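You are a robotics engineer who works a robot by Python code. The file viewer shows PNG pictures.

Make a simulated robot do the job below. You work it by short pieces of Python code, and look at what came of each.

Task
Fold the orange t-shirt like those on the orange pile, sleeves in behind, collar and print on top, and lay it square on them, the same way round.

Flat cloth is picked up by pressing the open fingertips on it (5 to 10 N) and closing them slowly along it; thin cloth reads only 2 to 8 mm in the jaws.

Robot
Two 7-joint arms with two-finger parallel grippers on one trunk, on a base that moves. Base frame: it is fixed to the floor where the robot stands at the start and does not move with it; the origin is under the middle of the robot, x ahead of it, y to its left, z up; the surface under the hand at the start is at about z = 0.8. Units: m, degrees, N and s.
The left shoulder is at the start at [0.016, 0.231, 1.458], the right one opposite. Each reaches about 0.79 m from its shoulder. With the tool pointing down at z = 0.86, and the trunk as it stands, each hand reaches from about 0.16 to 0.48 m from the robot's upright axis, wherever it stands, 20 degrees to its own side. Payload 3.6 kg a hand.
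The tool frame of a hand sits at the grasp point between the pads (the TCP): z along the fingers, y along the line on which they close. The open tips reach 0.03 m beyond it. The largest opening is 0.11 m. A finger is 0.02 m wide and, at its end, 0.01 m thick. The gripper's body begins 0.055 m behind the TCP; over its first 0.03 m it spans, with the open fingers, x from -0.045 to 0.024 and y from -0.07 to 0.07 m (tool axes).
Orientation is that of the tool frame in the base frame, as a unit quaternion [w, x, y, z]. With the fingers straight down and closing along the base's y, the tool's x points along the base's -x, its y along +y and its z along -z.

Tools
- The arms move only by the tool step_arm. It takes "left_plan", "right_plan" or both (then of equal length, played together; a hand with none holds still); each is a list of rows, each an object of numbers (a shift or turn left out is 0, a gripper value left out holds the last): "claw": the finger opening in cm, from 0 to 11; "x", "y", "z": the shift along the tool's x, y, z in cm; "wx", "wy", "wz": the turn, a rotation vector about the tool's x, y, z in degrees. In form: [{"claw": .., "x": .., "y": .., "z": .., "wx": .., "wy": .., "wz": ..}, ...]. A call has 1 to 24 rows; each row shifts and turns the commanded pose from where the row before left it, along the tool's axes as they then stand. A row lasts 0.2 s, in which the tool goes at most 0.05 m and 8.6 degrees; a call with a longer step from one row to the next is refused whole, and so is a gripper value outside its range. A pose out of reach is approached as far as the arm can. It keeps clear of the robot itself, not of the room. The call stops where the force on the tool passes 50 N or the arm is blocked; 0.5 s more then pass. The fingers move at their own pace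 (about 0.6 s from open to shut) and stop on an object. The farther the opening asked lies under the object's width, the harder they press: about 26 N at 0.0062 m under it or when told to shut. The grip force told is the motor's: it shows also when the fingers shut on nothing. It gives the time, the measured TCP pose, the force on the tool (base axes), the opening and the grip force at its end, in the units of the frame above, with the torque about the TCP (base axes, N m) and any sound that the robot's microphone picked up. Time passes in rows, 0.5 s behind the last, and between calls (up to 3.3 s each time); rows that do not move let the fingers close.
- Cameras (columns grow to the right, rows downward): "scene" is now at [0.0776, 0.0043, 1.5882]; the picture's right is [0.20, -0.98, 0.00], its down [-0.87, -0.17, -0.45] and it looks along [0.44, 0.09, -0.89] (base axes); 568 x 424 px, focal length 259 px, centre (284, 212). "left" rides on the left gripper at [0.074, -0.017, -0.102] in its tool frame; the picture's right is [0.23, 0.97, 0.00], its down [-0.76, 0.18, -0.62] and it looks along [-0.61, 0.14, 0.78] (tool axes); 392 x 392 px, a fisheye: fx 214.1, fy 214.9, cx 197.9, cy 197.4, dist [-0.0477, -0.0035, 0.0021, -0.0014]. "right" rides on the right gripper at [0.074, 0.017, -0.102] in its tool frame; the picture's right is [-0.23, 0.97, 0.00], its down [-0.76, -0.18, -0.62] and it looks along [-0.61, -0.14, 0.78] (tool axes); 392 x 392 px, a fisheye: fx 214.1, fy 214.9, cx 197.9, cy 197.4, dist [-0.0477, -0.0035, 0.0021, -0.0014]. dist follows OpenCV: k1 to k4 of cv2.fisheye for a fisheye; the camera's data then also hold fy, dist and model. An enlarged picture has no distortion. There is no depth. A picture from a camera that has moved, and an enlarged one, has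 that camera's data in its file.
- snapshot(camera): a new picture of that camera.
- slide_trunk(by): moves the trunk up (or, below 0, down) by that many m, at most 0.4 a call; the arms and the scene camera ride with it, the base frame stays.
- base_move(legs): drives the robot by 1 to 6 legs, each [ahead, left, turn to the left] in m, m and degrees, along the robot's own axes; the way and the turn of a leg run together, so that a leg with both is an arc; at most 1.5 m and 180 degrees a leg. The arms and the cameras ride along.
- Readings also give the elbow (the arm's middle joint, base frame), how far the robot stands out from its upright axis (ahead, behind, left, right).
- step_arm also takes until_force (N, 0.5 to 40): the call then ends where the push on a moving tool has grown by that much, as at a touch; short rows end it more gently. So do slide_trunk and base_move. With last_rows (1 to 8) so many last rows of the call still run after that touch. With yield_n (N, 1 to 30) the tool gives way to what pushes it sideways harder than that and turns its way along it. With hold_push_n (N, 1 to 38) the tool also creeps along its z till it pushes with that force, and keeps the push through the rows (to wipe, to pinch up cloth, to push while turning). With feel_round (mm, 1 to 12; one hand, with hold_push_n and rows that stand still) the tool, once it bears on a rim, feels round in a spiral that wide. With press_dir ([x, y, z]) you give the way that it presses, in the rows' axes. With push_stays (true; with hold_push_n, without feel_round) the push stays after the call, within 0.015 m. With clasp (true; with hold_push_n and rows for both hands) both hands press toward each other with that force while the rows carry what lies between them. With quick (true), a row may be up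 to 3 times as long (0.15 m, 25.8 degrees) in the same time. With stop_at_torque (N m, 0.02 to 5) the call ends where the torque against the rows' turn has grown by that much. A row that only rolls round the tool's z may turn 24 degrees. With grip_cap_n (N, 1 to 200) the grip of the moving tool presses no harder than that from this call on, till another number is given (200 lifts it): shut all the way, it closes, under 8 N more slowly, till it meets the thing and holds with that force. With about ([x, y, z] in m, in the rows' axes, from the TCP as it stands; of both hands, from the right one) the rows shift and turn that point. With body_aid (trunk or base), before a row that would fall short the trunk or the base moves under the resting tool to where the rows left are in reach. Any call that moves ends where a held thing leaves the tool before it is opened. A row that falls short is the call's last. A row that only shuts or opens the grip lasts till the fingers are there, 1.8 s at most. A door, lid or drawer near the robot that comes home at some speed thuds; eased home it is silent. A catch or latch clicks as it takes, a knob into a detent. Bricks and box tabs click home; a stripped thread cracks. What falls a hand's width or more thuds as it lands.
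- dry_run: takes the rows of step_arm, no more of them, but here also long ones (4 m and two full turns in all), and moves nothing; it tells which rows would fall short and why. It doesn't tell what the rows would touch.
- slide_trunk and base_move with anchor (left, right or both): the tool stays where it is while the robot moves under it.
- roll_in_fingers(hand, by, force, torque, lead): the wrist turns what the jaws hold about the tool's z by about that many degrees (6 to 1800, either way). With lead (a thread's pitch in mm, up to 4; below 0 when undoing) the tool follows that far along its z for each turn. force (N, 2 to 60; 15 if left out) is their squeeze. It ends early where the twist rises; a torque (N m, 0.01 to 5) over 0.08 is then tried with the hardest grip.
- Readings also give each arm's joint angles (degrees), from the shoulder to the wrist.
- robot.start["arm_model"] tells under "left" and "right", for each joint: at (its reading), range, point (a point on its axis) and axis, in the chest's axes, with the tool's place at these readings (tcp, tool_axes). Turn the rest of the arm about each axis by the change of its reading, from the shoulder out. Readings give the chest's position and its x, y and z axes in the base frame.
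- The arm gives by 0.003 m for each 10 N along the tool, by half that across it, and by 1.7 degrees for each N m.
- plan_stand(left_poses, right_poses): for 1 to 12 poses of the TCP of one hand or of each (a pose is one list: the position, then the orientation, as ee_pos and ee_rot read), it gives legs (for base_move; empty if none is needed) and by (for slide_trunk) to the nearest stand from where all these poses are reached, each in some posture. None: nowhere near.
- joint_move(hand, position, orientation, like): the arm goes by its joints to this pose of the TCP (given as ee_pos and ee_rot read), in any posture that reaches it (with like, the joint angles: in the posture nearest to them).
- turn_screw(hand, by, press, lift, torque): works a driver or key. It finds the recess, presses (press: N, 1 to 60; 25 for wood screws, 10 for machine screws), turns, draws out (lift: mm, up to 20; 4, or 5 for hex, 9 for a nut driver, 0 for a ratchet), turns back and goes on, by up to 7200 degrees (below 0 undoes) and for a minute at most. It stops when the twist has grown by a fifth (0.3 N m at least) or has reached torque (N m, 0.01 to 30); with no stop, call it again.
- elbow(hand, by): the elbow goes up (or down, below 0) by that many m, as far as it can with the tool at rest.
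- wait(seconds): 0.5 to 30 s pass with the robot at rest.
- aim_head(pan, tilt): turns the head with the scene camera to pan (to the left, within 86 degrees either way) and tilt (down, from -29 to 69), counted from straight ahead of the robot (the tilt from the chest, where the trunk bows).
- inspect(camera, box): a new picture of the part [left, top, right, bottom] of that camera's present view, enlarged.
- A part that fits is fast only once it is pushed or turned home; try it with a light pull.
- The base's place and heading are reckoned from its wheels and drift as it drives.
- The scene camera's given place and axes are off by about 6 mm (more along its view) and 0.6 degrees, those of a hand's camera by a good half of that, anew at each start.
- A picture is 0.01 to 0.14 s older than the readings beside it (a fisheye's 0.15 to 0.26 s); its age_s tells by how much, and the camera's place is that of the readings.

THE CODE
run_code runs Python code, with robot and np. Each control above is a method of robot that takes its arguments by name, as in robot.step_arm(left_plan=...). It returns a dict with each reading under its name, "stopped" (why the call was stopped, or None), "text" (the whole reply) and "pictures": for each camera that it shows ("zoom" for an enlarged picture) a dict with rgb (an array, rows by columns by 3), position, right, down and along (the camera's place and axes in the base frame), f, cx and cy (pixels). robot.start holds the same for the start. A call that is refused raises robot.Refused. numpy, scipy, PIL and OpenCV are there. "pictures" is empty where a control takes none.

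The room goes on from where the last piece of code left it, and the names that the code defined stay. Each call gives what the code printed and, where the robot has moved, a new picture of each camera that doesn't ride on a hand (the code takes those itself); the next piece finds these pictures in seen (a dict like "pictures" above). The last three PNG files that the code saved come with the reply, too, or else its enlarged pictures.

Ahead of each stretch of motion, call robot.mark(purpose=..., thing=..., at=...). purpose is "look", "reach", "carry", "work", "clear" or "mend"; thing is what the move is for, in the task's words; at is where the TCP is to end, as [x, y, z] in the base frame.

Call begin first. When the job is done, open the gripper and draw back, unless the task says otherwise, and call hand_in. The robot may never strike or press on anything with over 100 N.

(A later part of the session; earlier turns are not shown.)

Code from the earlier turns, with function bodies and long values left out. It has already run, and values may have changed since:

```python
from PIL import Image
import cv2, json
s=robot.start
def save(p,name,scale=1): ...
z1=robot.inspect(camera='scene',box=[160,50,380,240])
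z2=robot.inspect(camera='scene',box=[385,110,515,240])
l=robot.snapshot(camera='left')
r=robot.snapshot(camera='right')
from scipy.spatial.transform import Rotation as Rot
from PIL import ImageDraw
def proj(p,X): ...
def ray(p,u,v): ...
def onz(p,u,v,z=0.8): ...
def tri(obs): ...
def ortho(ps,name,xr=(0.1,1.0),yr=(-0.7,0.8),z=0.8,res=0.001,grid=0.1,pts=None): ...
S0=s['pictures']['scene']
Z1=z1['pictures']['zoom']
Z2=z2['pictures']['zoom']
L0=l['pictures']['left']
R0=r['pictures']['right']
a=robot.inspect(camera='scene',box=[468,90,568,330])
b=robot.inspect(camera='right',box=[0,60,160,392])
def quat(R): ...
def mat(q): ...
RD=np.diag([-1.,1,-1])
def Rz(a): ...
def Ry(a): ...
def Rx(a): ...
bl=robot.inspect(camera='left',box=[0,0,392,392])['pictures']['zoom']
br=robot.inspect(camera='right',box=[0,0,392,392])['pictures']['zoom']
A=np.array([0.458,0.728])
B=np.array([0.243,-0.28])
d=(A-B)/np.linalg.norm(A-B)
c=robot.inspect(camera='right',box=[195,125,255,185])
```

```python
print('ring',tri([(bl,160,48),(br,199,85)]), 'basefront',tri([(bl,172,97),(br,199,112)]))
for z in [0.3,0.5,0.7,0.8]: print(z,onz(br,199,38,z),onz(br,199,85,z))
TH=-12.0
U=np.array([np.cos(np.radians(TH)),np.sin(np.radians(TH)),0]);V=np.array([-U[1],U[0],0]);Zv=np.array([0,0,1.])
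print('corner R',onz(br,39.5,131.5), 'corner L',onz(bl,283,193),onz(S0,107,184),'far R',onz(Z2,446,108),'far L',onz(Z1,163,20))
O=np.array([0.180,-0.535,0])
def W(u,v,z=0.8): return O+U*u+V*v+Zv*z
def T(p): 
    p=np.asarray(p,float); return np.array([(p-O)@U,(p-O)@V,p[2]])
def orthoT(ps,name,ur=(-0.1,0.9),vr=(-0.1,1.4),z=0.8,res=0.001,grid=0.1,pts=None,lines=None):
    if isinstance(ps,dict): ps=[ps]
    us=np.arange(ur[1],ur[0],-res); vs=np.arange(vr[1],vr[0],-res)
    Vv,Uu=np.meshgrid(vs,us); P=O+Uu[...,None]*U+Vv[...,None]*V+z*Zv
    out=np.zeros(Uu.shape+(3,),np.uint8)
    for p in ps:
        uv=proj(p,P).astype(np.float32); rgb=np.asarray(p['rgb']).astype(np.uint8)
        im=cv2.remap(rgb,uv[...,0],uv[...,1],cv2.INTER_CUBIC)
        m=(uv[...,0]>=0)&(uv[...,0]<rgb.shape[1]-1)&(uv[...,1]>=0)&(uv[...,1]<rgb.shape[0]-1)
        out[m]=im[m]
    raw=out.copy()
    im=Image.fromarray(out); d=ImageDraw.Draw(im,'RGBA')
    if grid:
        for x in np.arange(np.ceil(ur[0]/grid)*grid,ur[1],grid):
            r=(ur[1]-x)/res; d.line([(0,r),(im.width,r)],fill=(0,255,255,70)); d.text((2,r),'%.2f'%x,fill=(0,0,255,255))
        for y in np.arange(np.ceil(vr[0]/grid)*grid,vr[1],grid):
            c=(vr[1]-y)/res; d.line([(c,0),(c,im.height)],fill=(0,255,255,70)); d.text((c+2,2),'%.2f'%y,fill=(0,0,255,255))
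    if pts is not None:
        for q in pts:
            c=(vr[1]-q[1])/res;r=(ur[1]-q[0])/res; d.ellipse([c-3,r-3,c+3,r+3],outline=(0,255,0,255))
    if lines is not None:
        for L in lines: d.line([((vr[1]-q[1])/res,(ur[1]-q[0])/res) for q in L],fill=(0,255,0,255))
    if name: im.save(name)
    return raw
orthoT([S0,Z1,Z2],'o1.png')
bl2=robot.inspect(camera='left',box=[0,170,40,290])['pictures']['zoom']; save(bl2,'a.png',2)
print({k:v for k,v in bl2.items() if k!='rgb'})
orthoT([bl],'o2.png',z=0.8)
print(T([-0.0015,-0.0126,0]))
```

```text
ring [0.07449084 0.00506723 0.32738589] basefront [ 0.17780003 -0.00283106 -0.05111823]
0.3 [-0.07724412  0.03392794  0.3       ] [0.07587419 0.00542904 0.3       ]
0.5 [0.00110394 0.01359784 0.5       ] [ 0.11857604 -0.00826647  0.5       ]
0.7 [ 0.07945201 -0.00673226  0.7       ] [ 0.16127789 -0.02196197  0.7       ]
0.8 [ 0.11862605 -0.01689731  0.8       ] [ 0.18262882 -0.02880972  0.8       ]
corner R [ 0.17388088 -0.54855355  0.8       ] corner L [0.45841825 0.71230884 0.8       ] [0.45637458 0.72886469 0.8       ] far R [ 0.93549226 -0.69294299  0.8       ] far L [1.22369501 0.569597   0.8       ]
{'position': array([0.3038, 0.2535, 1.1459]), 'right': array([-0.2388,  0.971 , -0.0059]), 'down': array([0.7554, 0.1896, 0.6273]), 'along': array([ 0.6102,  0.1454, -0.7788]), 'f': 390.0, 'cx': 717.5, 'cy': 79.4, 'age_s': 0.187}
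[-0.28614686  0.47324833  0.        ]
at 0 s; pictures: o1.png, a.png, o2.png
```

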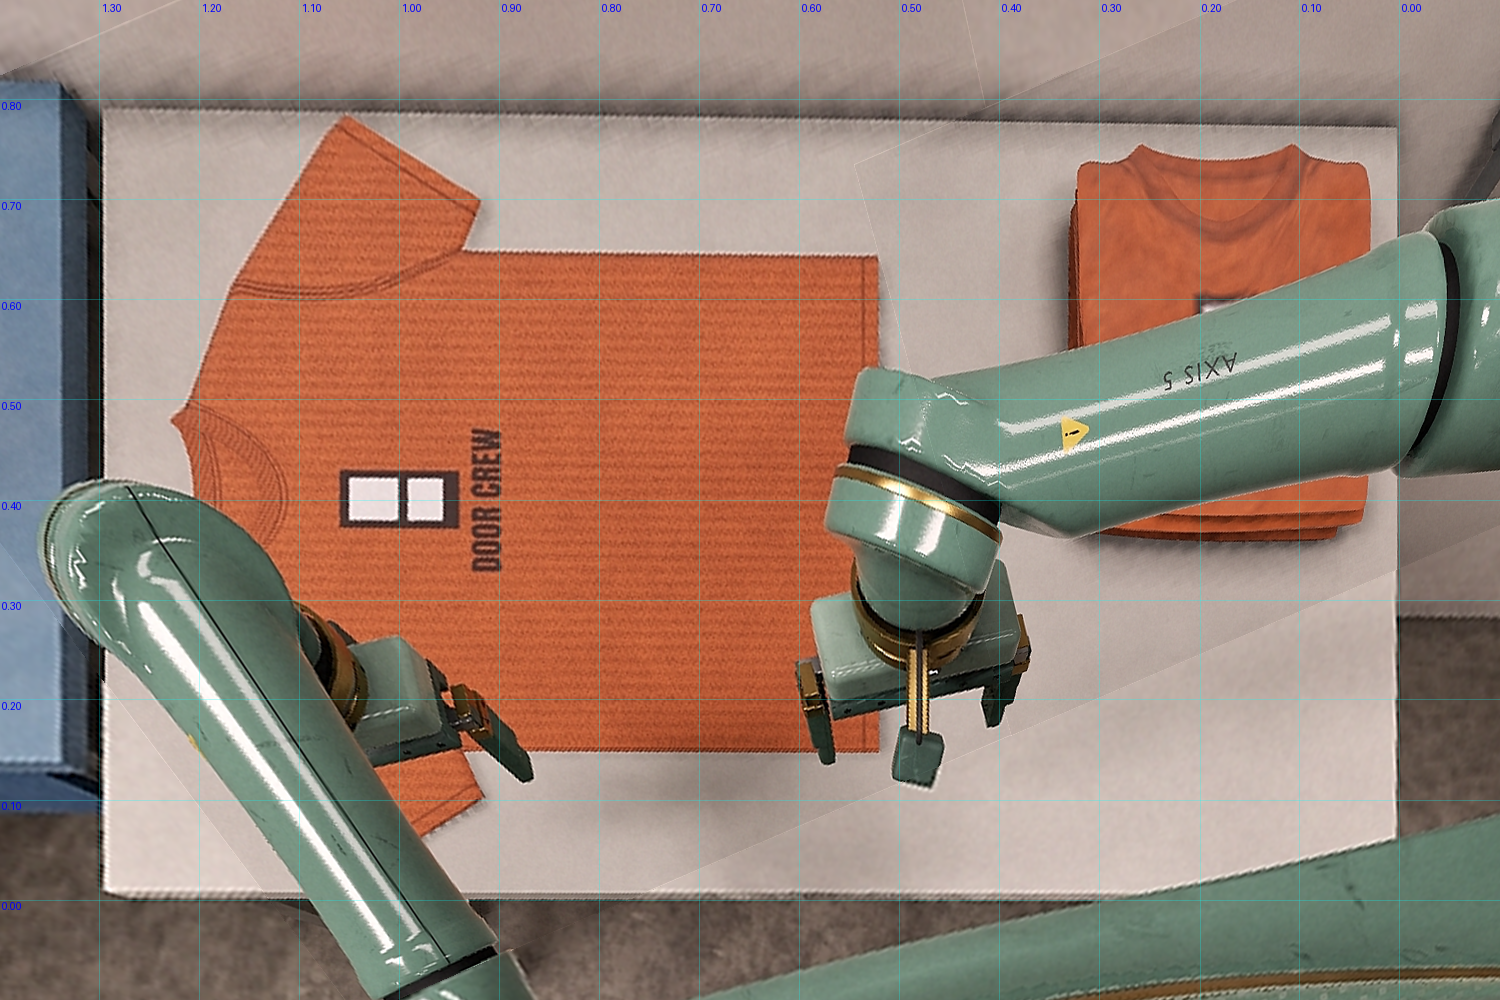

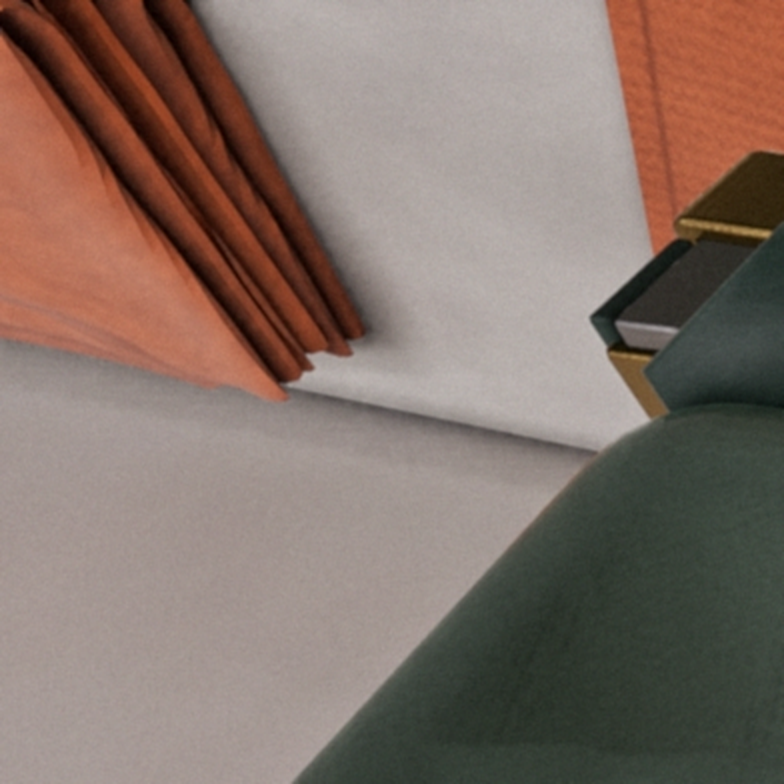

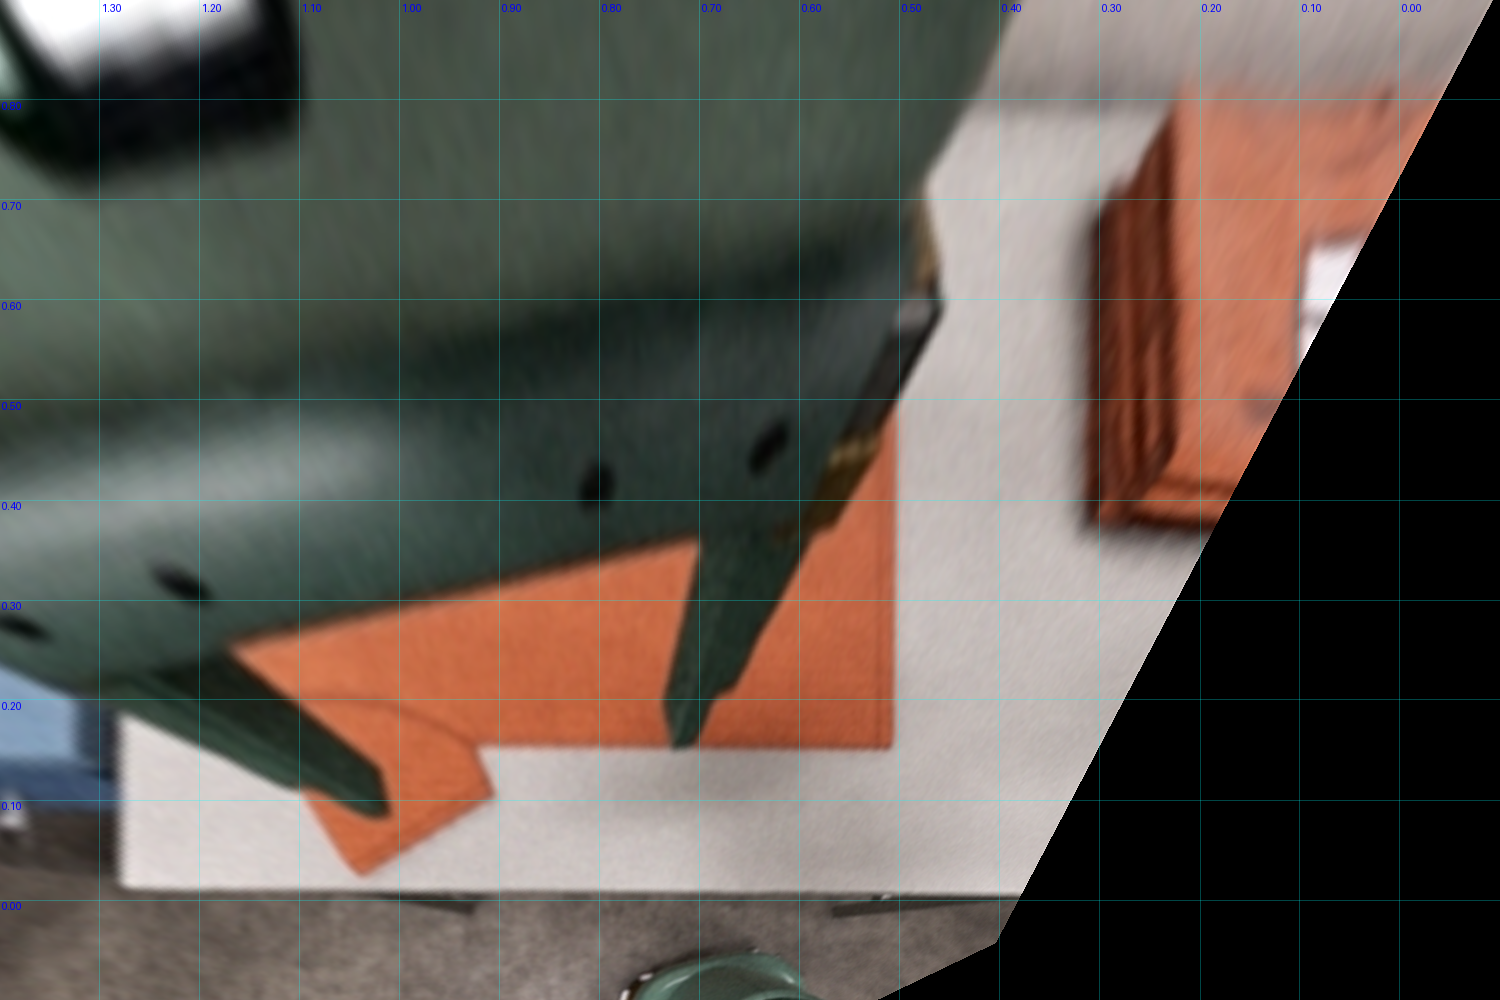

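```python
from scipy.optimize import least_squares
AM=robot.start['arm_model']
def fk(h,q):
    m=AM[h]; R=np.eye(3); t=np.zeros(3); pts=[]
    for i in range(7):
        a=np.array(m['axis'][i]); a=a/np.linalg.norm(a); p=np.array(m['point'][i])
        pts.append(R@p+t)
        Ri=Rot.from_rotvec(a*np.radians(q[i]-m['at'][i])).as_matrix()
        t=R@(p-Ri@p)+t; R=R@Ri
    return R@np.array(m['tcp'])+t, R@np.array(m['tool_axes']).T, np.array(pts)
def ik(h,p,R,q0,w=0.0005,margin=4,elbow_w=0):
    rg=np.array(AM[h]['range']); lo=rg[:,0]+margin; hi=rg[:,1]-margin
    q0=np.clip(q0,lo+1e-3,hi-1e-3); mid=(lo+hi)/2
    def f(q):
        pp,RR,pts=fk(h,q)
        return np.r_[(pp-p)*100,Rot.from_matrix(RR@R.T).as_rotvec()*20,(q-q0)*w, 0.02*((q-mid)/(hi-mid))**3]
    r=least_squares(f,q0,bounds=(lo,hi),max_nfev=60)
    pp,RR,pts=fk(h,r.x)
    return r.x,np.linalg.norm(pp-p),np.degrees(np.linalg.norm(Rot.from_matrix(RR@R.T).as_rotvec())),pts
np.set_printoptions(precision=3,suppress=True,linewidth=160)
def trace(h,way,q0,zc,n=4,show=True):
    q=np.array(q0,float)
    for k in range(1,len(way)):
        (p0,R0_),(p1,R1_)=way[k-1],way[k]
        rv=Rot.from_matrix(R1_@R0_.T).as_rotvec()
        worst=0
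        for i in range(1,n+1):
            p=np.array(p0)+(np.array(p1)-np.array(p0))*i/n; R=Rot.from_rotvec(rv*i/n).as_matrix()@R0_
            q,e,er,pts=ik(h,p-np.array([0,0,zc]),R,q); worst=max(worst,e+er*0.002)
        if show: print(h,np.array(p1),'err %.3f'%worst,np.round(q),'elbow',pts[3]+[0,0,zc])
    return q
for h,sg in (('left',1),('right',-1)):
  for yaw in (90,-90):
    Rg=Rz(yaw*sg)@RD
    print(h,'tool x',Rg[:,0])
    zc=1.27
    m=AM[h]
    way=[(np.array(m['tcp'])+[0,0,zc],np.array(m['tool_axes']).T),([0.52,0.31*sg,0.87],Rg),([0.52,0.31*sg,0.83],Rg),([0.45,0.31*sg,1.1],Ry(-20)@Rg),([0.35,0.31*sg,1.3],Ry(-35)@Rg),([0.25,0.31*sg,1.36],Ry(-35)@Rg)]
    trace(h,way,m['at'],zc)
```

```text
left tool x [-0. -1.  0.]
left [0.52 0.31 0.87] err 0.000 [  39.   -0.   16.   60.   31. -121.  118.] elbow [0.238 0.246 1.048]
left [0.52 0.31 0.83] err 0.000 [  39.    4.    8.   52.   34. -110.  117.] elbow [0.235 0.267 1.046]
left [0.45 0.31 1.1 ] err 0.029 [  42.  -19.   28.  115.   39. -160.  121.] elbow [0.237 0.151 1.065]
left [0.35 0.31 1.3 ] err 0.121 [  52.  -19.   16.  139.   28. -160.  114.] elbow [0.269 0.146 1.108]
left [0.25 0.31 1.36] err 0.138 [ 127.  -19.   62.  134.  -43. -160.   41.] elbow [0.251 0.162 1.465]
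left tool x [-0.  1.  0.]
left [0.52 0.31 0.87] err 0.000 [  40.   18.  -18.   60.   65. -118.  -45.] elbow [0.231 0.327 1.058]
left [0.52 0.31 0.83] err 0.000 [  41.   19.  -26.   52.   63. -105.  -50.] elbow [0.234 0.329 1.063]
left [0.45 0.31 1.1 ] err 0.000 [  49.   53.  -36.  115.  106. -127.   -3.] elbow [0.184 0.48  1.158]
left [0.35 0.31 1.3 ] err 0.000 [  94.   72.  -50.  132.  137. -131.   15.] elbow [0.136 0.529 1.298]
left [0.25 0.31 1.36] err 0.002 [ 166.   77. -104.  135.  160. -127.   15.] elbow [0.048 0.538 1.363]
right tool x [-0.  1.  0.]
right [ 0.52 -0.31  0.87] err 0.000 [  66.   36.  -88.   60. -126.   84.  -88.] elbow [ 0.265 -0.403  1.162]
right [ 0.52 -0.31  0.83] err 0.000 [  65.   32.  -93.   52. -119.   76.  -89.] elbow [ 0.271 -0.383  1.149]
right [ 0.45 -0.31  1.1 ] err 0.000 [  93.   64.  -92.  115. -132.   93.  -66.] elbow [ 0.178 -0.513  1.276]
right [ 0.35 -0.31  1.3 ] err 0.000 [ 120.   74.  -80.  132. -126.  117.  -72.] elbow [ 0.111 -0.537  1.331]
right [ 0.25 -0.31  1.36] err 0.000 [ 136.   76.  -72.  135. -119.  139.  -79.] elbow [ 0.081 -0.54   1.35 ]
right tool x [-0. -1.  0.]
right [ 0.52 -0.31  0.87] err 0.096 [  89.   38. -143.   88. -151.   26. -168.] elbow [ 0.273 -0.423  1.243]
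right [ 0.52 -0.31  0.83] err 0.094 [  84.   36. -143.   82. -150.   22. -168.] elbow [ 0.277 -0.412  1.219]
right [ 0.45 -0.31  1.1 ] err 0.120 [ 124.   47. -143.  129. -153.   64. -168.] elbow [ 0.218 -0.459  1.378]
right [ 0.35 -0.31  1.3 ] err 0.158 [ 166.   33. -143.  140. -121.   71. -168.] elbow [ 0.106 -0.399  1.528]
right [ 0.25 -0.31  1.36] err 0.224 [ 166.   37. -120.  140. -106.   94. -168.] elbow [ 0.096 -0.411  1.523]
at 0 s; pictures: none, as the robot has not moved
```

```python
last=robot.start
def upd(o,show=True):
    global last
    last=o
    if show:
        for h in ('left','right'):
            print(h,'T',T(o[h+'_ee_pos']),'F',o[h+'_ft_force'],'open',o[h+'_opening'],'grip',o[h+'_grasp_force'],'q',np.round(o[h+'_joint angles']),'elb',T(o[h+'_elbow']))
        b=o['robot x, y, heading']; print('stopped:',o['stopped'],'| base T',T([b[0],b[1],0])[:2],'hd',round(b[2]-TH,1),'chest z',o['chest position'][2],'out',o['stands out'],'t',o['clock'])
        extra=[ln for ln in o['text'].split('\n') if not any(ln.startswith(k) for k in ('clock','left_','right_','trunk travel','robot x','stands out','chest ','head pan'))]
        if extra: print('TEXT',extra)
    return o
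def leg_to(u,v,hd,frm=None):
    b=frm if frm is not None else last['robot x, y, heading']
    p=W(u,v,0); d=Rz(-b[2])@(p-np.array([b[0],b[1],0])); th=np.radians(hd+TH-b[2])
    if abs(th)>1e-6:
        M=np.array([[np.sin(th),-(1-np.cos(th))],[1-np.cos(th),np.sin(th)]])/th; d=np.linalg.solve(M,d[:2])
    return [float(d[0]),float(d[1]),float(np.degrees(th))]
lg=leg_to(-0.265,0.855,0); print(lg)
robot.mark(purpose='reach',thing='orange t-shirt',at=W(0.11,1.13,1.045).tolist())
o=upd(robot.base_move(legs=[lg]))
def scene(zoom=True):
    p=robot.snapshot(camera='scene')['pictures']['scene']; out=[p]
    if zoom:
        for box in ([0,0,284,212],[284,0,568,212],[0,150,284,362],[284,150,568,362]):
            out.append(robot.inspect(camera='scene',box=box)['pictures']['zoom'])
    return out
S1=scene(); orthoT(S1,'o1.png')
```

```text
[0.06336913312762753, 0.3778437009933895, -12.7]
left T [0.113 1.129 1.046] F [-0.2, 0.0, 0.1] open 0.11 grip 0.1 q [  11.   -2.    8.  102.   54. -145.   49.] elb [-0.163  1.088  1.156]
right T [0.064 0.789 1.057] F [0.1, -0.1, -0.1] open 0.11 grip 0.0 q [  63.   24.  -98.  104. -147.   94. -124.] elb [0.016 0.512 1.316]
stopped: None | base T [-0.272  0.85 ] hd 0.3 chest z 1.4572 out [0.44, 0.32, 0.34, 0.4] t 3.7
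at 4 s; pictures: scene, o1.png
```

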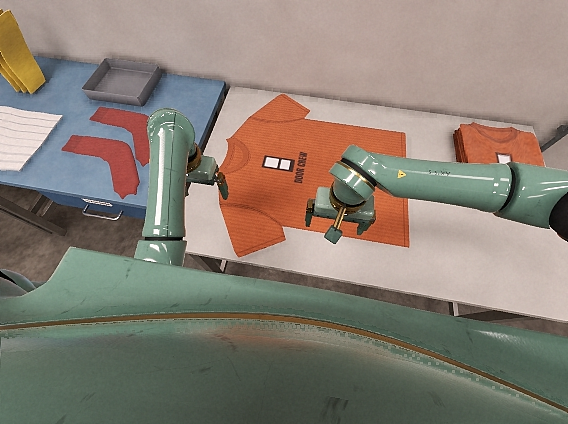

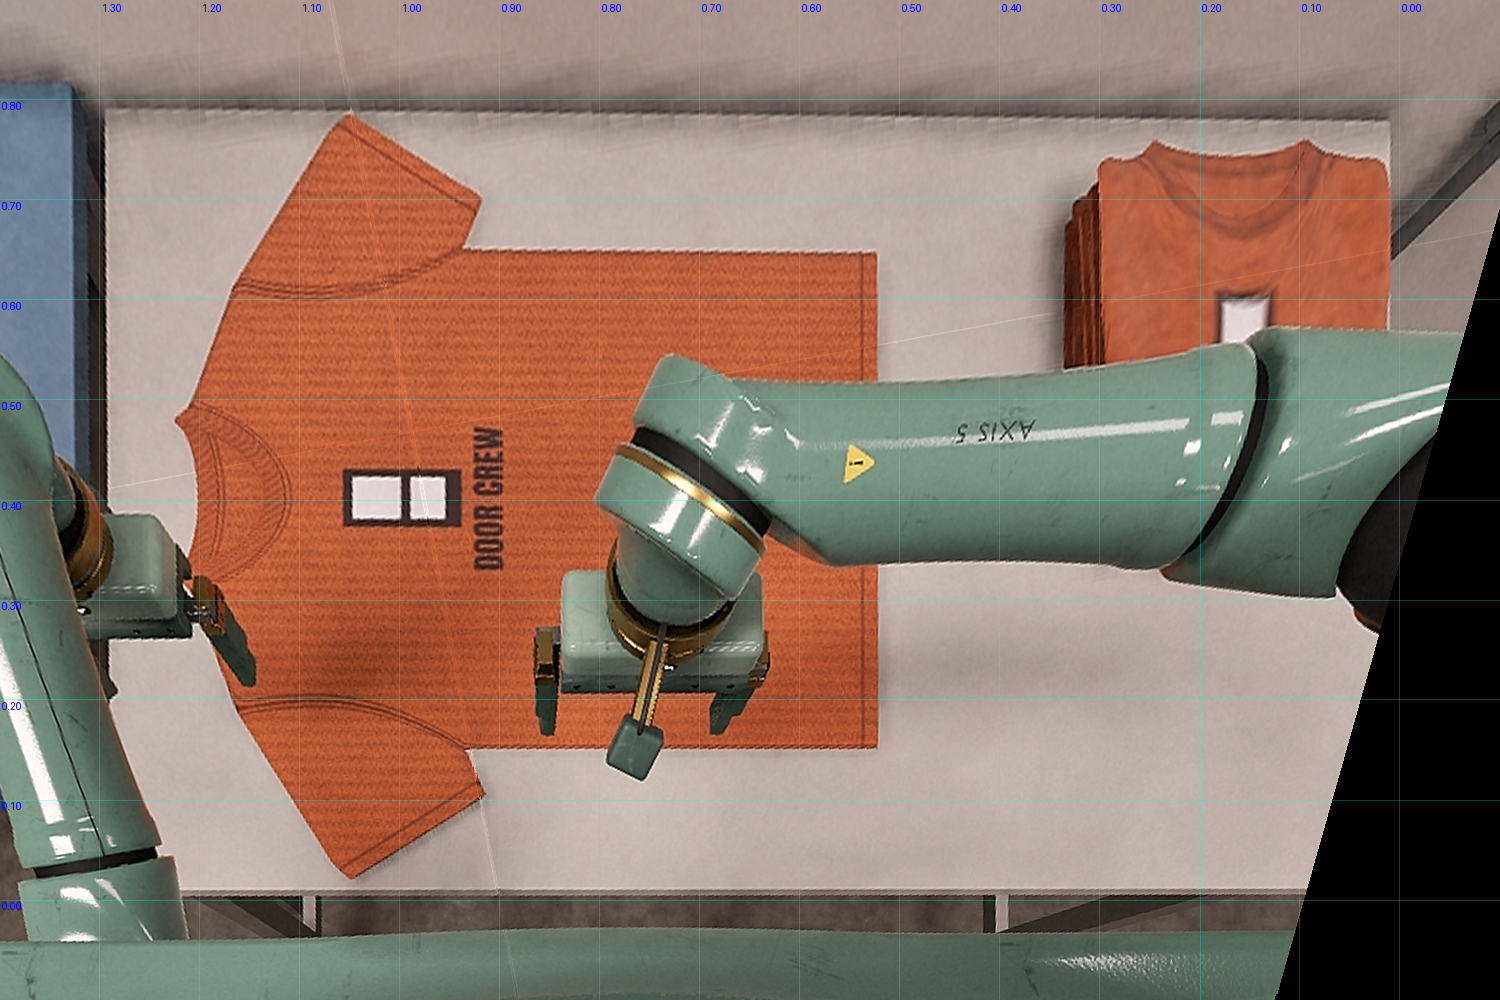

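```python
from scipy.interpolate import PchipInterpolator
from scipy.spatial.transform import Slerp
RT=Rz(TH)   # table axes -> base
def cur(h): return np.array(last[h+'_ee_pos'],float),mat(last[h+'_ee_rot'])
def Rtool(yaw=0,tu=0,tv=0):
    # fingers down, turned by yaw, then leaned: tips toward +u by tu, toward +v by tv (table frame)
    return RT@Rx(tv)@Ry(-tu)@Rz(yaw)@RD
def rows_from(p0,R0,poses,claws=None):
    rows=[];p,R=p0,R0
    for i,(pn,Rn) in enumerate(poses):
        d=R.T@(pn-p)*100; w=np.degrees(Rot.from_matrix(R.T@Rn).as_rotvec())
        r=dict(x=float(d[0]),y=float(d[1]),z=float(d[2]),wx=float(w[0]),wy=float(w[1]),wz=float(w[2]))
        if claws is not None and claws[i] is not None: r['claw']=float(claws[i])
        rows.append(r);p,R=pn,Rn
    return rows
def ease(n,e=0.2):
    t=(np.arange(n)+0.5)/n; w=np.minimum(1,np.minimum(t,1-t)/e*0.8+0.2); s=np.cumsum(w); return s/s[-1]
def path(h,way,n,ts=None,e=0.2,start=None):
    p0,R0=start if start is not None else cur(h)
    P=np.array([p0]+[w[0] for w in way]); Rs=Rot.from_matrix(np.array([R0]+[w[1] for w in way]))
    if ts is None:
        dl=np.linalg.norm(np.diff(P,axis=0),axis=1)/0.05; da=np.degrees((Rs[:-1].inv()*Rs[1:]).magnitude())/8.6
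        t=np.r_[0,np.cumsum(np.maximum(np.maximum(dl,da),1e-3))]
    else: t=np.r_[0,ts]
    t=t/t[-1]; s=np.clip(ease(n,e),0,1)
    Pi=PchipInterpolator(t,P,axis=0)(s); Ri=Slerp(t,Rs)(s).as_matrix()
    return list(zip(Pi,Ri))
def plan(h,way,n,claw=None,ts=None,e=0.2):
    p0,R0=cur(h); ps=path(h,way,n,ts,e)
    cl=None
    if claw is not None:
        if np.isscalar(claw):
            c0=min(11,last[h+'_opening']*100); cl=[claw]*n
        else: cl=claw
    rows=rows_from(p0,R0,ps,cl)
    ms=max(np.linalg.norm([r['x'],r['y'],r['z']]) for r in rows); mr=max(np.linalg.norm([r['wx'],r['wy'],r['wz']]) for r in rows)
    print(h,'max step cm %.1f deg %.1f'%(ms,mr))
    return rows
Rg=Rtool(-90); print(Rg[:,0],V)
lp=plan('left',[(W(0.26,1.163,1.08),Rg)],14,claw=5.0)
rp=plan('right',[(W(0.26,0.546,1.08),Rg)],14,claw=5.0)
print(robot.dry_run(left_plan=lp,right_plan=rp)['text'])
```

```text
[0.208 0.978 0.   ] [0.208 0.978 0.   ]
left max step cm 1.3 deg 7.7
right max step cm 2.7 deg 7.7
every row is in reach
at 4 s; pictures: scene
```

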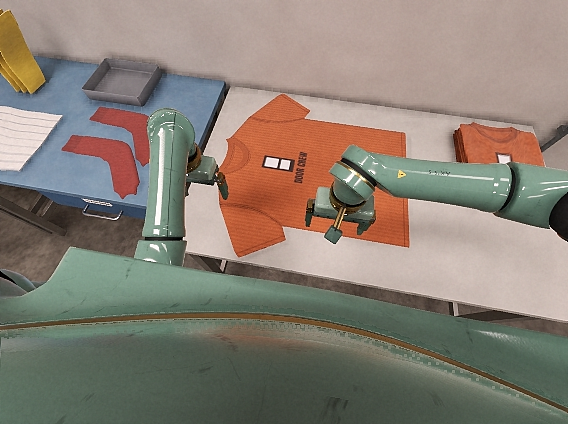

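```python
robot.mark(purpose='reach',thing='orange t-shirt, near fold line at shoulder and hem',at=W(0.26,1.163,0.88).tolist())
o=upd(robot.step_arm(left_plan=lp,right_plan=rp))
o=upd(robot.slide_trunk(by=-0.2))
print(o['chest axes'],o['chest position'],o['trunk travel left (down, up)'])
def hands(name='h.png',wide=False):
    if wide:
        l=robot.inspect(camera='left',box=[0,0,392,392])['pictures']['zoom']; r=robot.inspect(camera='right',box=[0,0,392,392])['pictures']['zoom']
    else:
        l=robot.snapshot(camera='left')['pictures']['left']; r=robot.snapshot(camera='right')['pictures']['right']
    Image.fromarray(np.hstack([l['rgb'],r['rgb']])).resize((1568,784),Image.LANCZOS).save(name)
    return l,r
L1,R1=hands()
a=orthoT(L1,'a.png',ur=(0.1,0.42),vr=(1.0,1.32),res=0.0005,grid=0.05,pts=[T(o['left_ee_pos'])])
b=orthoT(R1,'b.png',ur=(0.1,0.42),vr=(0.4,0.72),res=0.0005,grid=0.05,pts=[T(o['right_ee_pos'])])
Image.fromarray(np.hstack([np.array(Image.open('a.png')),np.array(Image.open('b.png'))])).save('o2.png')
S2=scene(); orthoT(S2,'o1.png')
hands()
```

```text
left T [0.26  1.164 1.08 ] F [0.0, 0.0, 0.2] open 0.0495 grip 0.0 q [  42.   16.  -16.   61.   66. -124.  -42.] elb [-0.028  1.177  1.25 ]
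right T [0.26  0.546 1.08 ] F [-0.1, 0.4, -0.6] open 0.0499 grip 0.0 q [  62.   36.  -74.   63. -137.   94.  -92.] elb [-0.005  0.45   1.338]
stopped: None | base T [-0.272  0.85 ] hd 0.3 chest z 1.4573 out [0.59, 0.32, 0.41, 0.47] t 7.0
TEXT ["left joints allow a turn about the tool's z of: [130.0, -270.0]", "right joints allow a turn about the tool's z of: [270.0, -80.0]"]
left T [0.261 1.164 0.88 ] F [0.0, 0.1, 0.1] open 0.0495 grip 0.0 q [  42.   23.  -22.   72.   77. -127.  -33.] elb [-0.024  1.208  1.038]
right T [0.26  0.546 0.881] F [0.3, 0.0, -0.3] open 0.0499 grip 0.1 q [  74.   43.  -90.   74. -126.   86.  -82.] elb [0.017 0.422 1.166]
stopped: None | base T [-0.272  0.85 ] hd 0.3 chest z 1.2566 out [0.59, 0.32, 0.42, 0.5] t 10.0
[[0.9751, -0.2016, -0.0923], [0.2024, 0.9793, 0.0], [0.0904, -0.0187, 0.9957]] [0.1251, 0.349, 1.2566] [-0.371, 0.393]
at 10 s; pictures: scene, o2.png, o1.png, h.png
```

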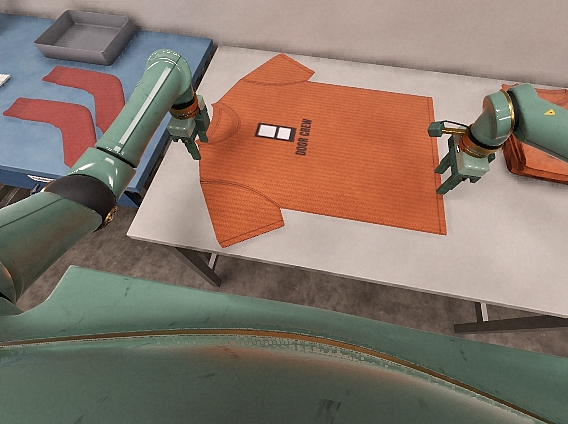

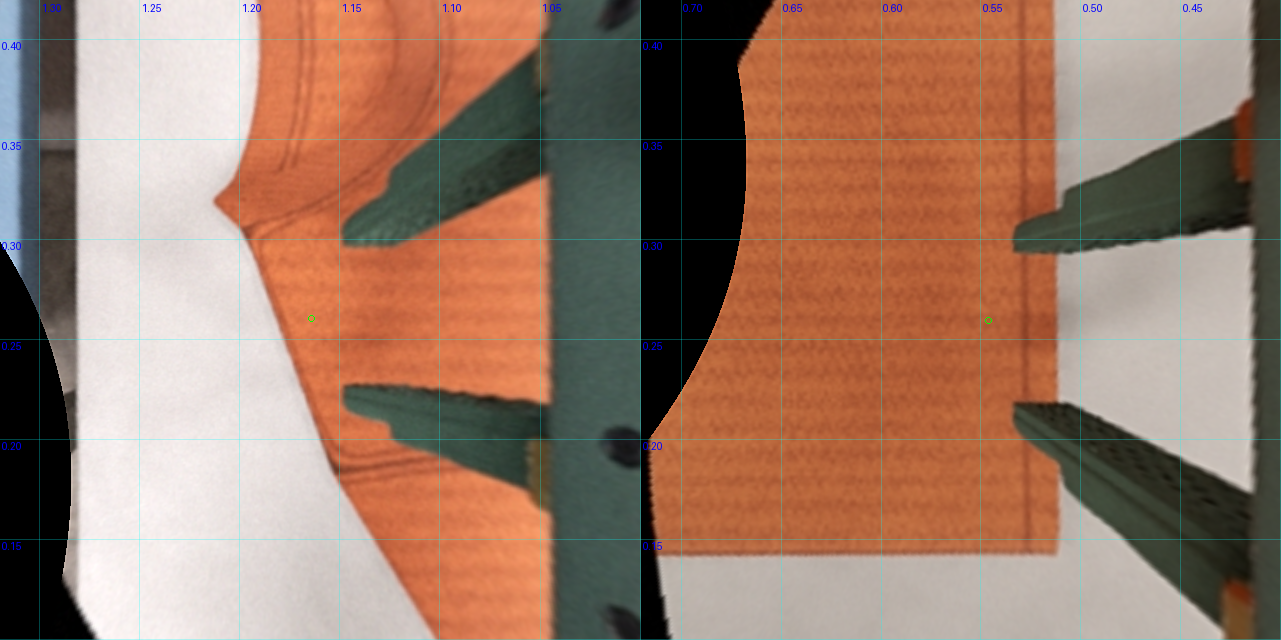

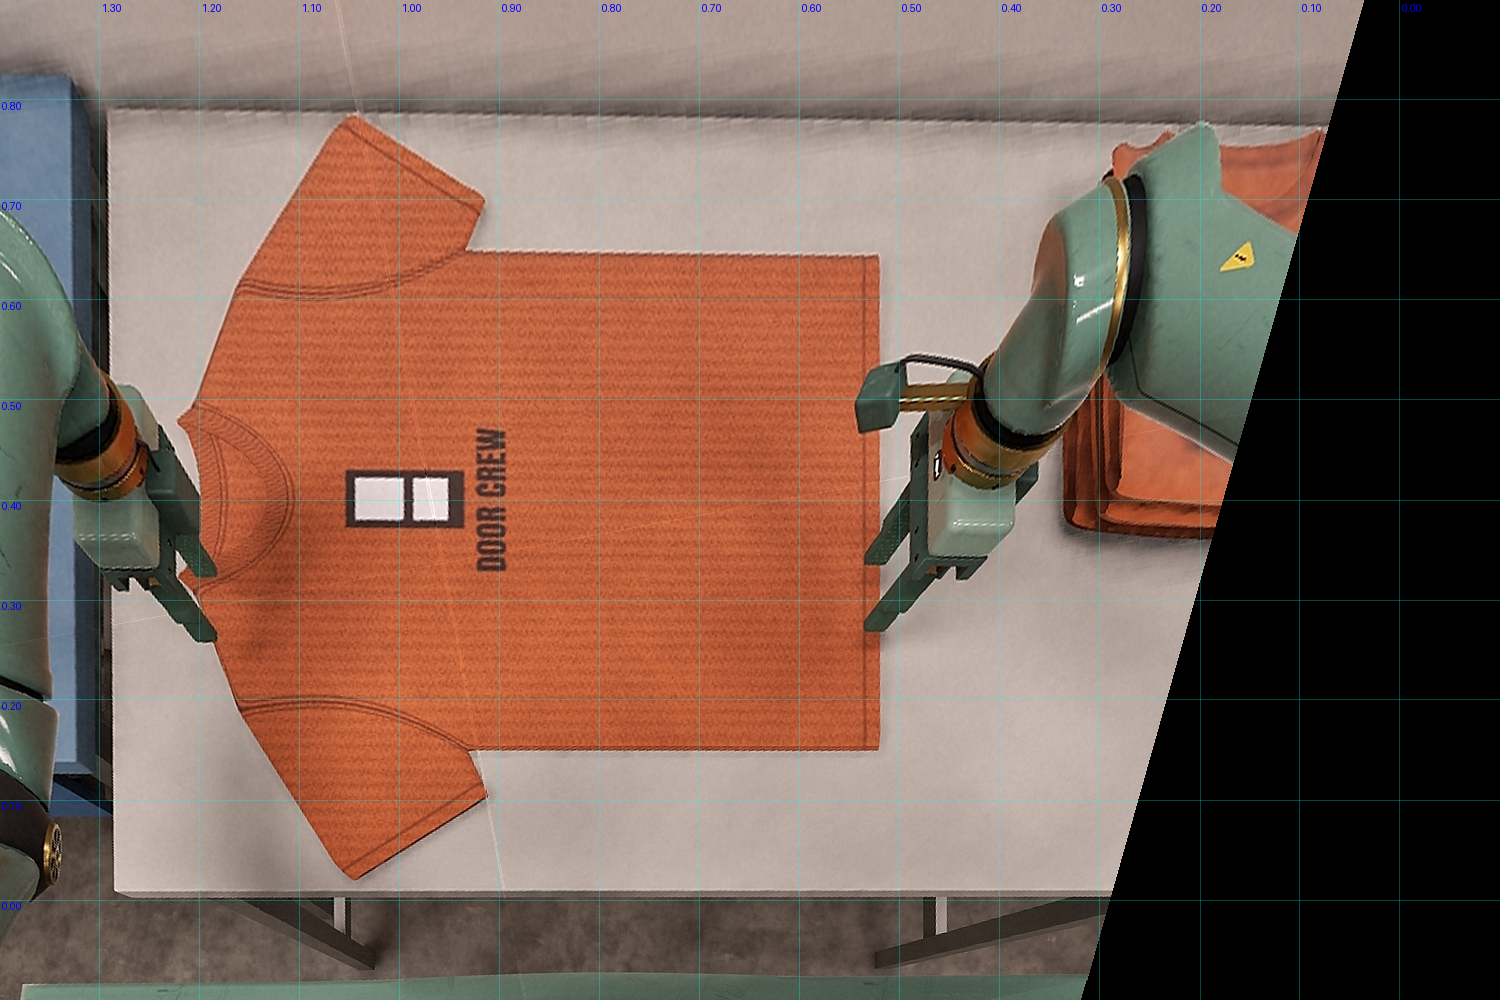

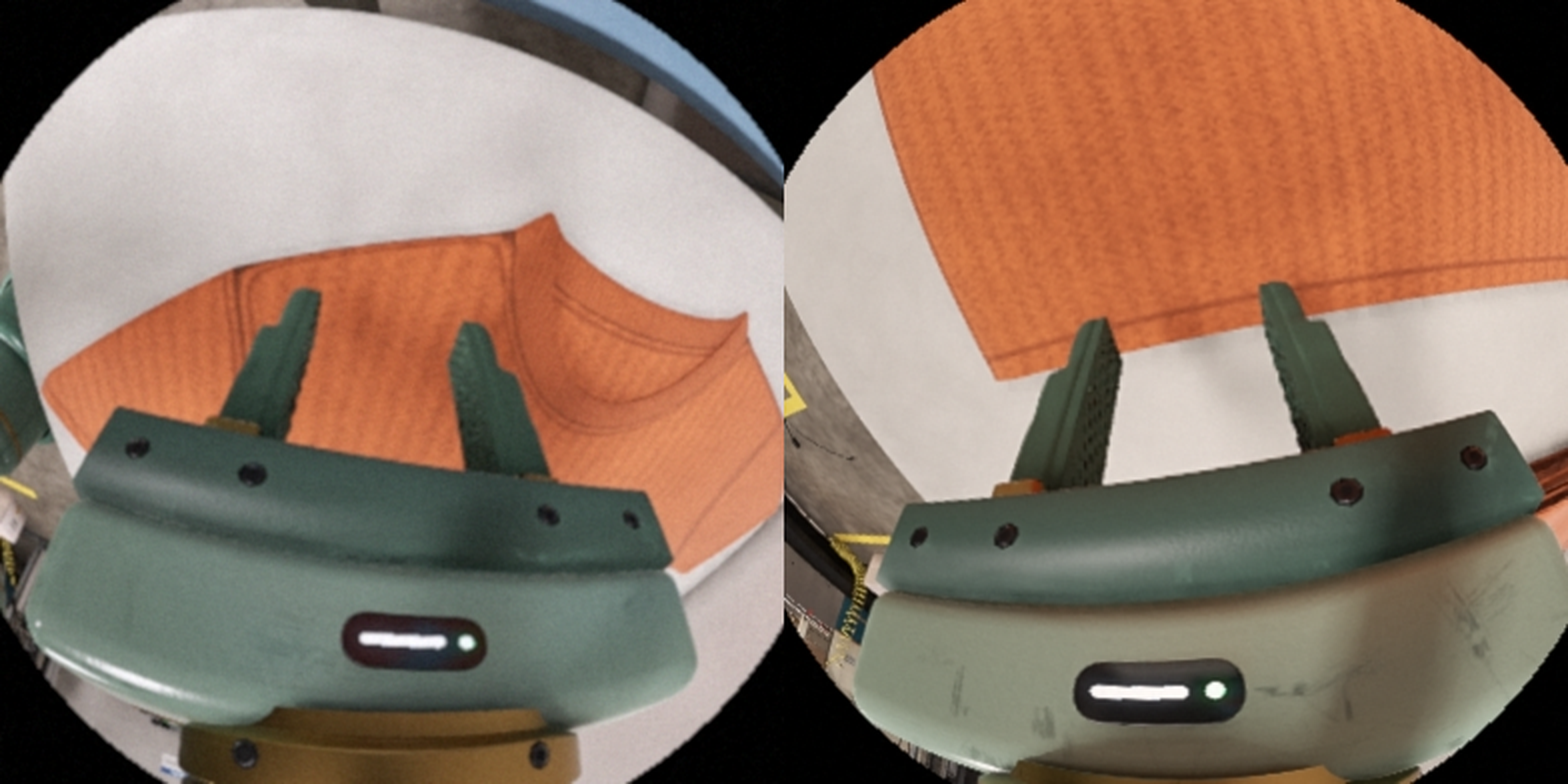

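```python
lp=plan('left',[(W(0.259,1.150,0.855),Rg),(W(0.259,1.150,0.840),Rg)],4)
rp=plan('right',[(W(0.252,0.536,0.855),Rg),(W(0.252,0.536,0.840),Rg)],4)
robot.mark(purpose='reach',thing='orange t-shirt, near fold line at shoulder and hem',at=W(0.259,1.15,0.83).tolist())
o=upd(robot.step_arm(left_plan=lp,right_plan=rp))
o=upd(robot.step_arm(left_plan=[{}]*7,right_plan=[{}]*7,hold_push_n=7))
hands()
```

```text
left max step cm 1.3 deg 0.1
right max step cm 1.3 deg 0.1
left T [0.258 1.15  0.839] F [0.2, -0.1, -0.1] open 0.0495 grip 0.1 q [  40.   21.  -24.   68.   70. -116.  -39.] elb [-0.029  1.198  1.029]
right T [0.253 0.537 0.839] F [0.0, 0.0, 0.0] open 0.0499 grip 0.0 q [  70.   42.  -90.   70. -126.   80.  -82.] elb [0.011 0.426 1.146]
stopped: None | base T [-0.272  0.85 ] hd 0.3 chest z 1.2565 out [0.59, 0.32, 0.41, 0.49] t 11.3
TEXT ["left joints allow a turn about the tool's z of: [130.0, -260.0]", "right joints allow a turn about the tool's z of: [270.0, -90.0]"]
left T [0.259 1.15  0.837] F [0.3, 0.4, 6.7] open 0.0495 grip 0.0 q [  40.   21.  -24.   67.   69. -115.  -40.] elb [-0.029  1.197  1.029]
right T [0.252 0.536 0.829] F [-1.0, -0.5, 7.6] open 0.0499 grip 0.2 q [  68.   41.  -90.   68. -125.   78.  -82.] elb [0.012 0.43  1.14 ]
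stopped: None | base T [-0.272  0.85 ] hd 0.3 chest z 1.2565 out [0.59, 0.32, 0.41, 0.49] t 12.8
TEXT ["left joints allow a turn about the tool's z of: [130.0, -270.0]", "right joints allow a turn about the tool's z of: [270.0, -90.0]"]
at 13 s; pictures: scene, h.png
```

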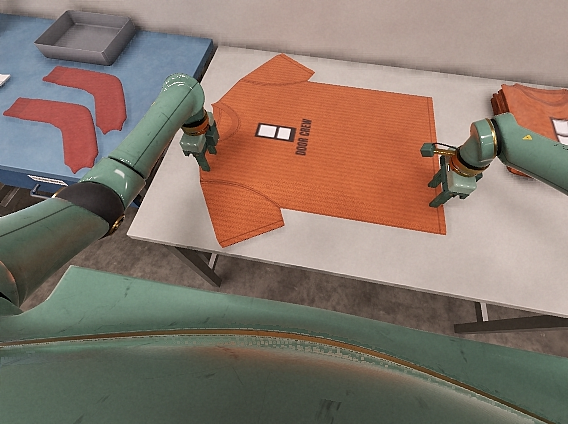

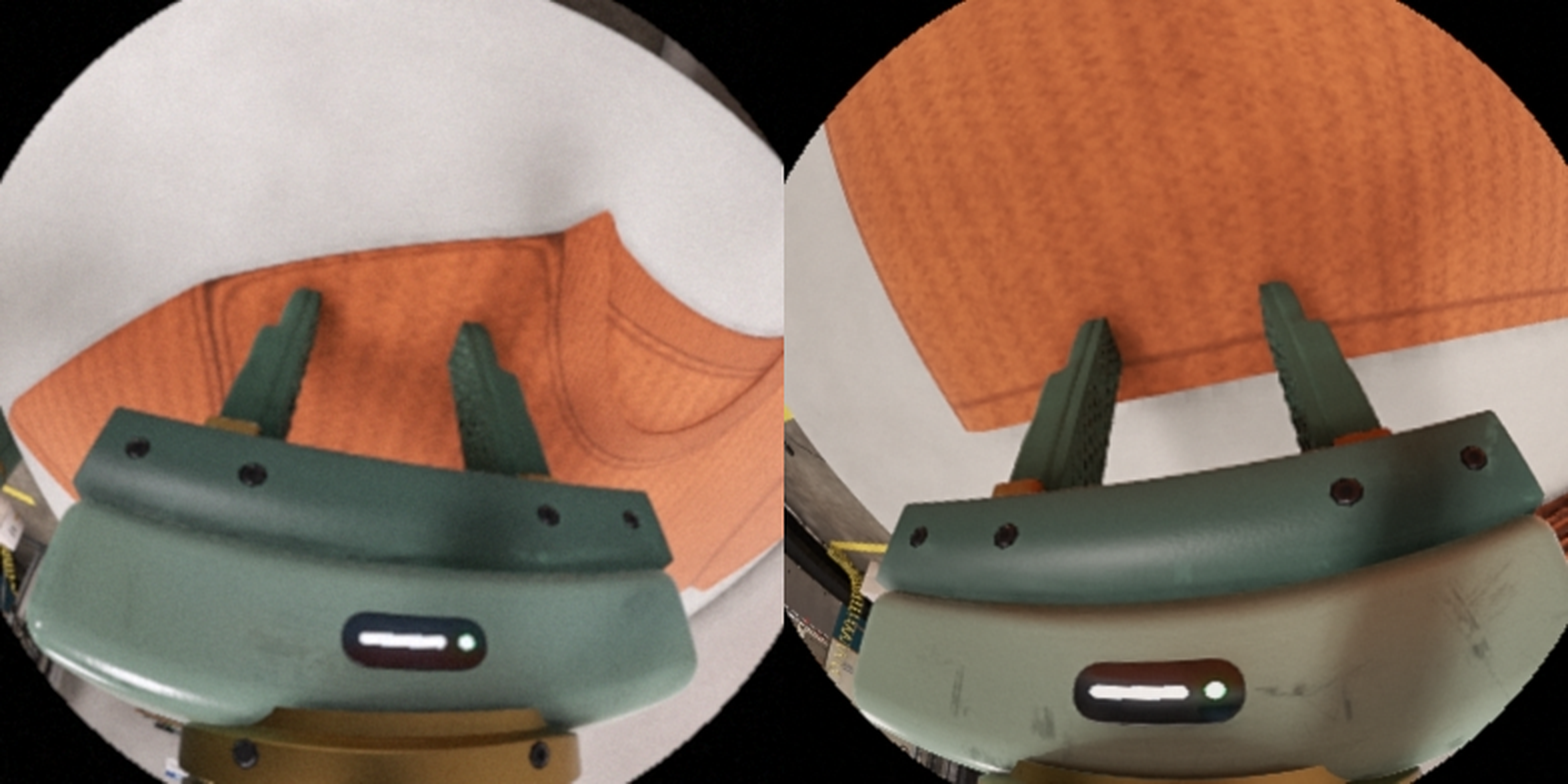

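```python
robot.mark(purpose='work',thing='orange t-shirt, pinch the fold line',at=list(last['left_ee_pos']))
cl=[4.5,4.1,3.7,3.3,2.9,2.5,2.1,1.7,1.3,0,0,0]
o=upd(robot.step_arm(left_plan=[{'claw':c} for c in cl],right_plan=[{'claw':c} for c in cl],hold_push_n=7))
print(o['left_wrist_torque'],o['right_wrist_torque'])
hands()
```

```text
left T [0.259 1.15  0.837] F [-0.4, 0.3, 7.2] open 0.0051 grip 6.1 q [  40.   21.  -25.   67.   69. -115.  -39.] elb [-0.027  1.197  1.029]
right T [0.252 0.537 0.829] F [0.9, 1.1, 6.8] open 0.0043 grip 26.6 q [  68.   41.  -90.   68. -125.   78.  -82.] elb [0.011 0.43  1.14 ]
stopped: None | base T [-0.272  0.85 ] hd 0.3 chest z 1.2564 out [0.59, 0.32, 0.41, 0.49] t 22.2
TEXT ["left joints allow a turn about the tool's z of: [130.0, -270.0]", "right joints allow a turn about the tool's z of: [270.0, -90.0]"]
[-0.04, -0.03, -0.01] [0.05, 0.03, -0.02]
at 22 s; pictures: scene, h.png
```

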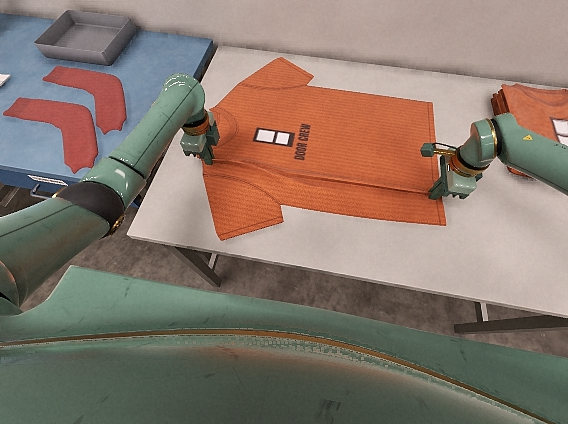

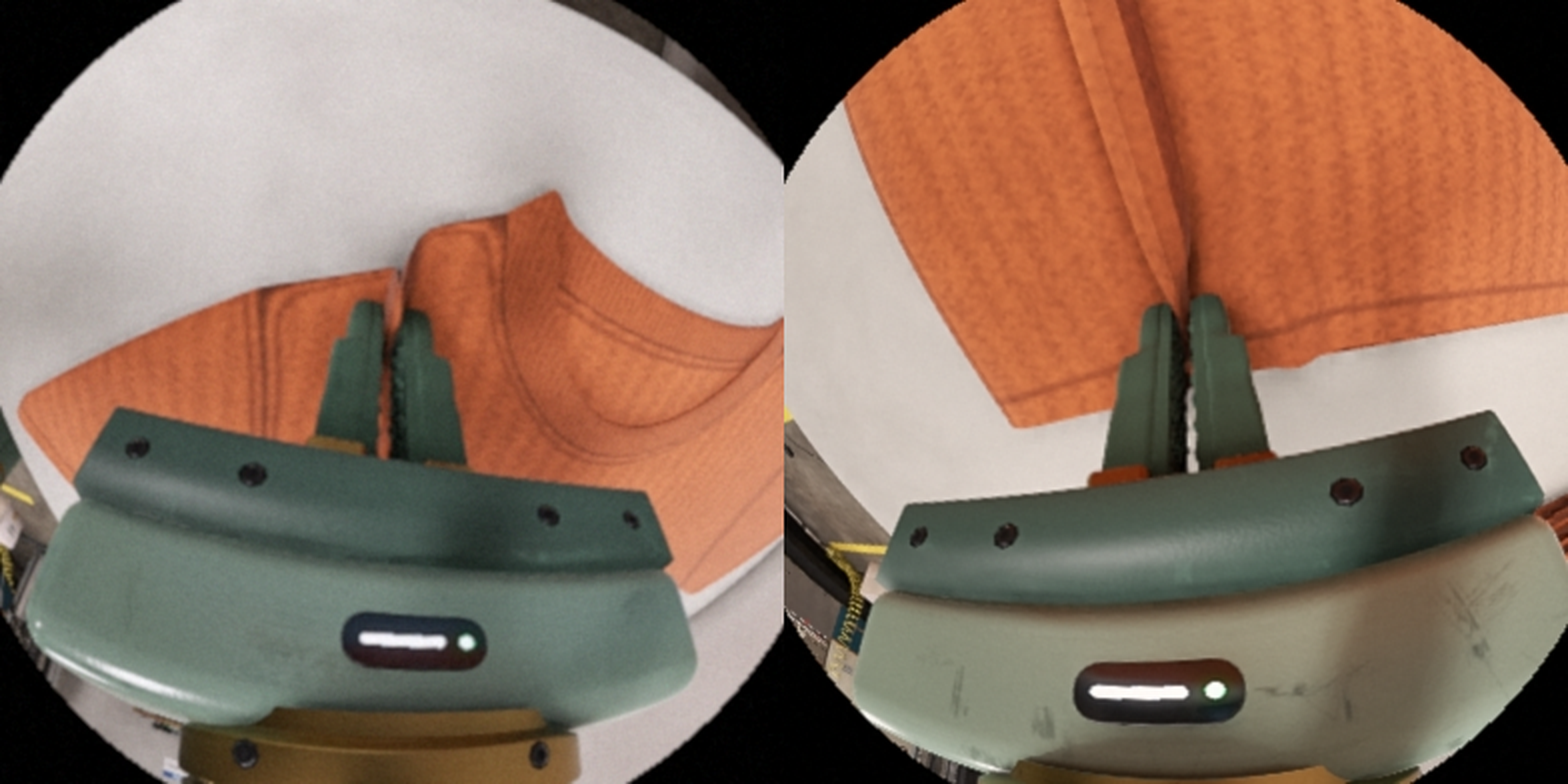

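```python
def both(wl,wr,n,claw=None,ts=None,e=0.2):
    return plan('left',wl,n,claw,ts,e),plan('right',wr,n,claw,ts,e)
for tilt in (15,30,45):
  for uf in (-0.03,0.0):
    wl=[(W(0.255,1.151,0.92),Rtool(-90)),(W(0.17,1.152,1.17),Rtool(-90,tilt*0.6)),(W(uf,1.152,1.37),Rtool(-90,tilt))]
    wr=[(W(0.248,0.535,0.912),Rtool(-90)),(W(0.163,0.534,1.162),Rtool(-90,tilt*0.6)),(W(uf-0.007,0.534,1.362),Rtool(-90,tilt))]
    lp,rp=both(wl,wr,24,claw=0)
    print(tilt,uf,robot.dry_run(left_plan=lp,right_plan=rp)['text'])
```

```text
left max step cm 3.2 deg 1.1
right max step cm 3.2 deg 1.1
15 -0.03 left hand would fall short: row 20, 21, 22, 23, 24 (row 20: joint 1, 5 at its end (1 is at the shoulder); short by 0.028 m and 0.0 degrees; another posture of the arm reaches the last pose; with body_aid the robot looks for a place from which the rows are in reach)
left max step cm 3.1 deg 1.0
right max step cm 3.1 deg 1.0
15 0.0 left hand would fall short: row 20, 21, 22, 23, 24 (row 20: joint 1, 5 at its end (1 is at the shoulder); short by 0.009 m and 0.0 degrees; another posture of the arm reaches the last pose; with body_aid the robot looks for a place from which the rows are in reach)
left max step cm 3.2 deg 2.1
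right max step cm 3.2 deg 2.1
30 -0.03 left hand would fall short: row 21, 22, 23, 24 (row 21: joint 1, 5 at its end (1 is at the shoulder); short by 0.01 m and 0.0 degrees; another posture of the arm reaches the last pose; with body_aid the robot looks for a place from which the rows are in reach)
left max step cm 3.1 deg 2.1
right max step cm 3.1 deg 2.1
30 0.0 left hand would fall short: row 23, 24 (row 23: joint 1, 5 at its end (1 is at the shoulder); short by 0.017 m and 0.0 degrees; another posture of the arm reaches the last pose; with body_aid the robot looks for a place from which the rows are in reach)
left max step cm 3.2 deg 3.2
right max step cm 3.2 deg 3.2
45 -0.03 left hand would fall short: row 24 (row 24: joint 1, 5 at its end (1 is at the shoulder); short by 0.011 m and 0.0 degrees; another posture of the arm reaches the last pose; with body_aid the robot looks for a place from which the rows are in reach)
left max step cm 3.1 deg 3.1
right max step cm 3.1 deg 3.1
45 0.0 every row is in reach
at 22 s; pictures: scene
```

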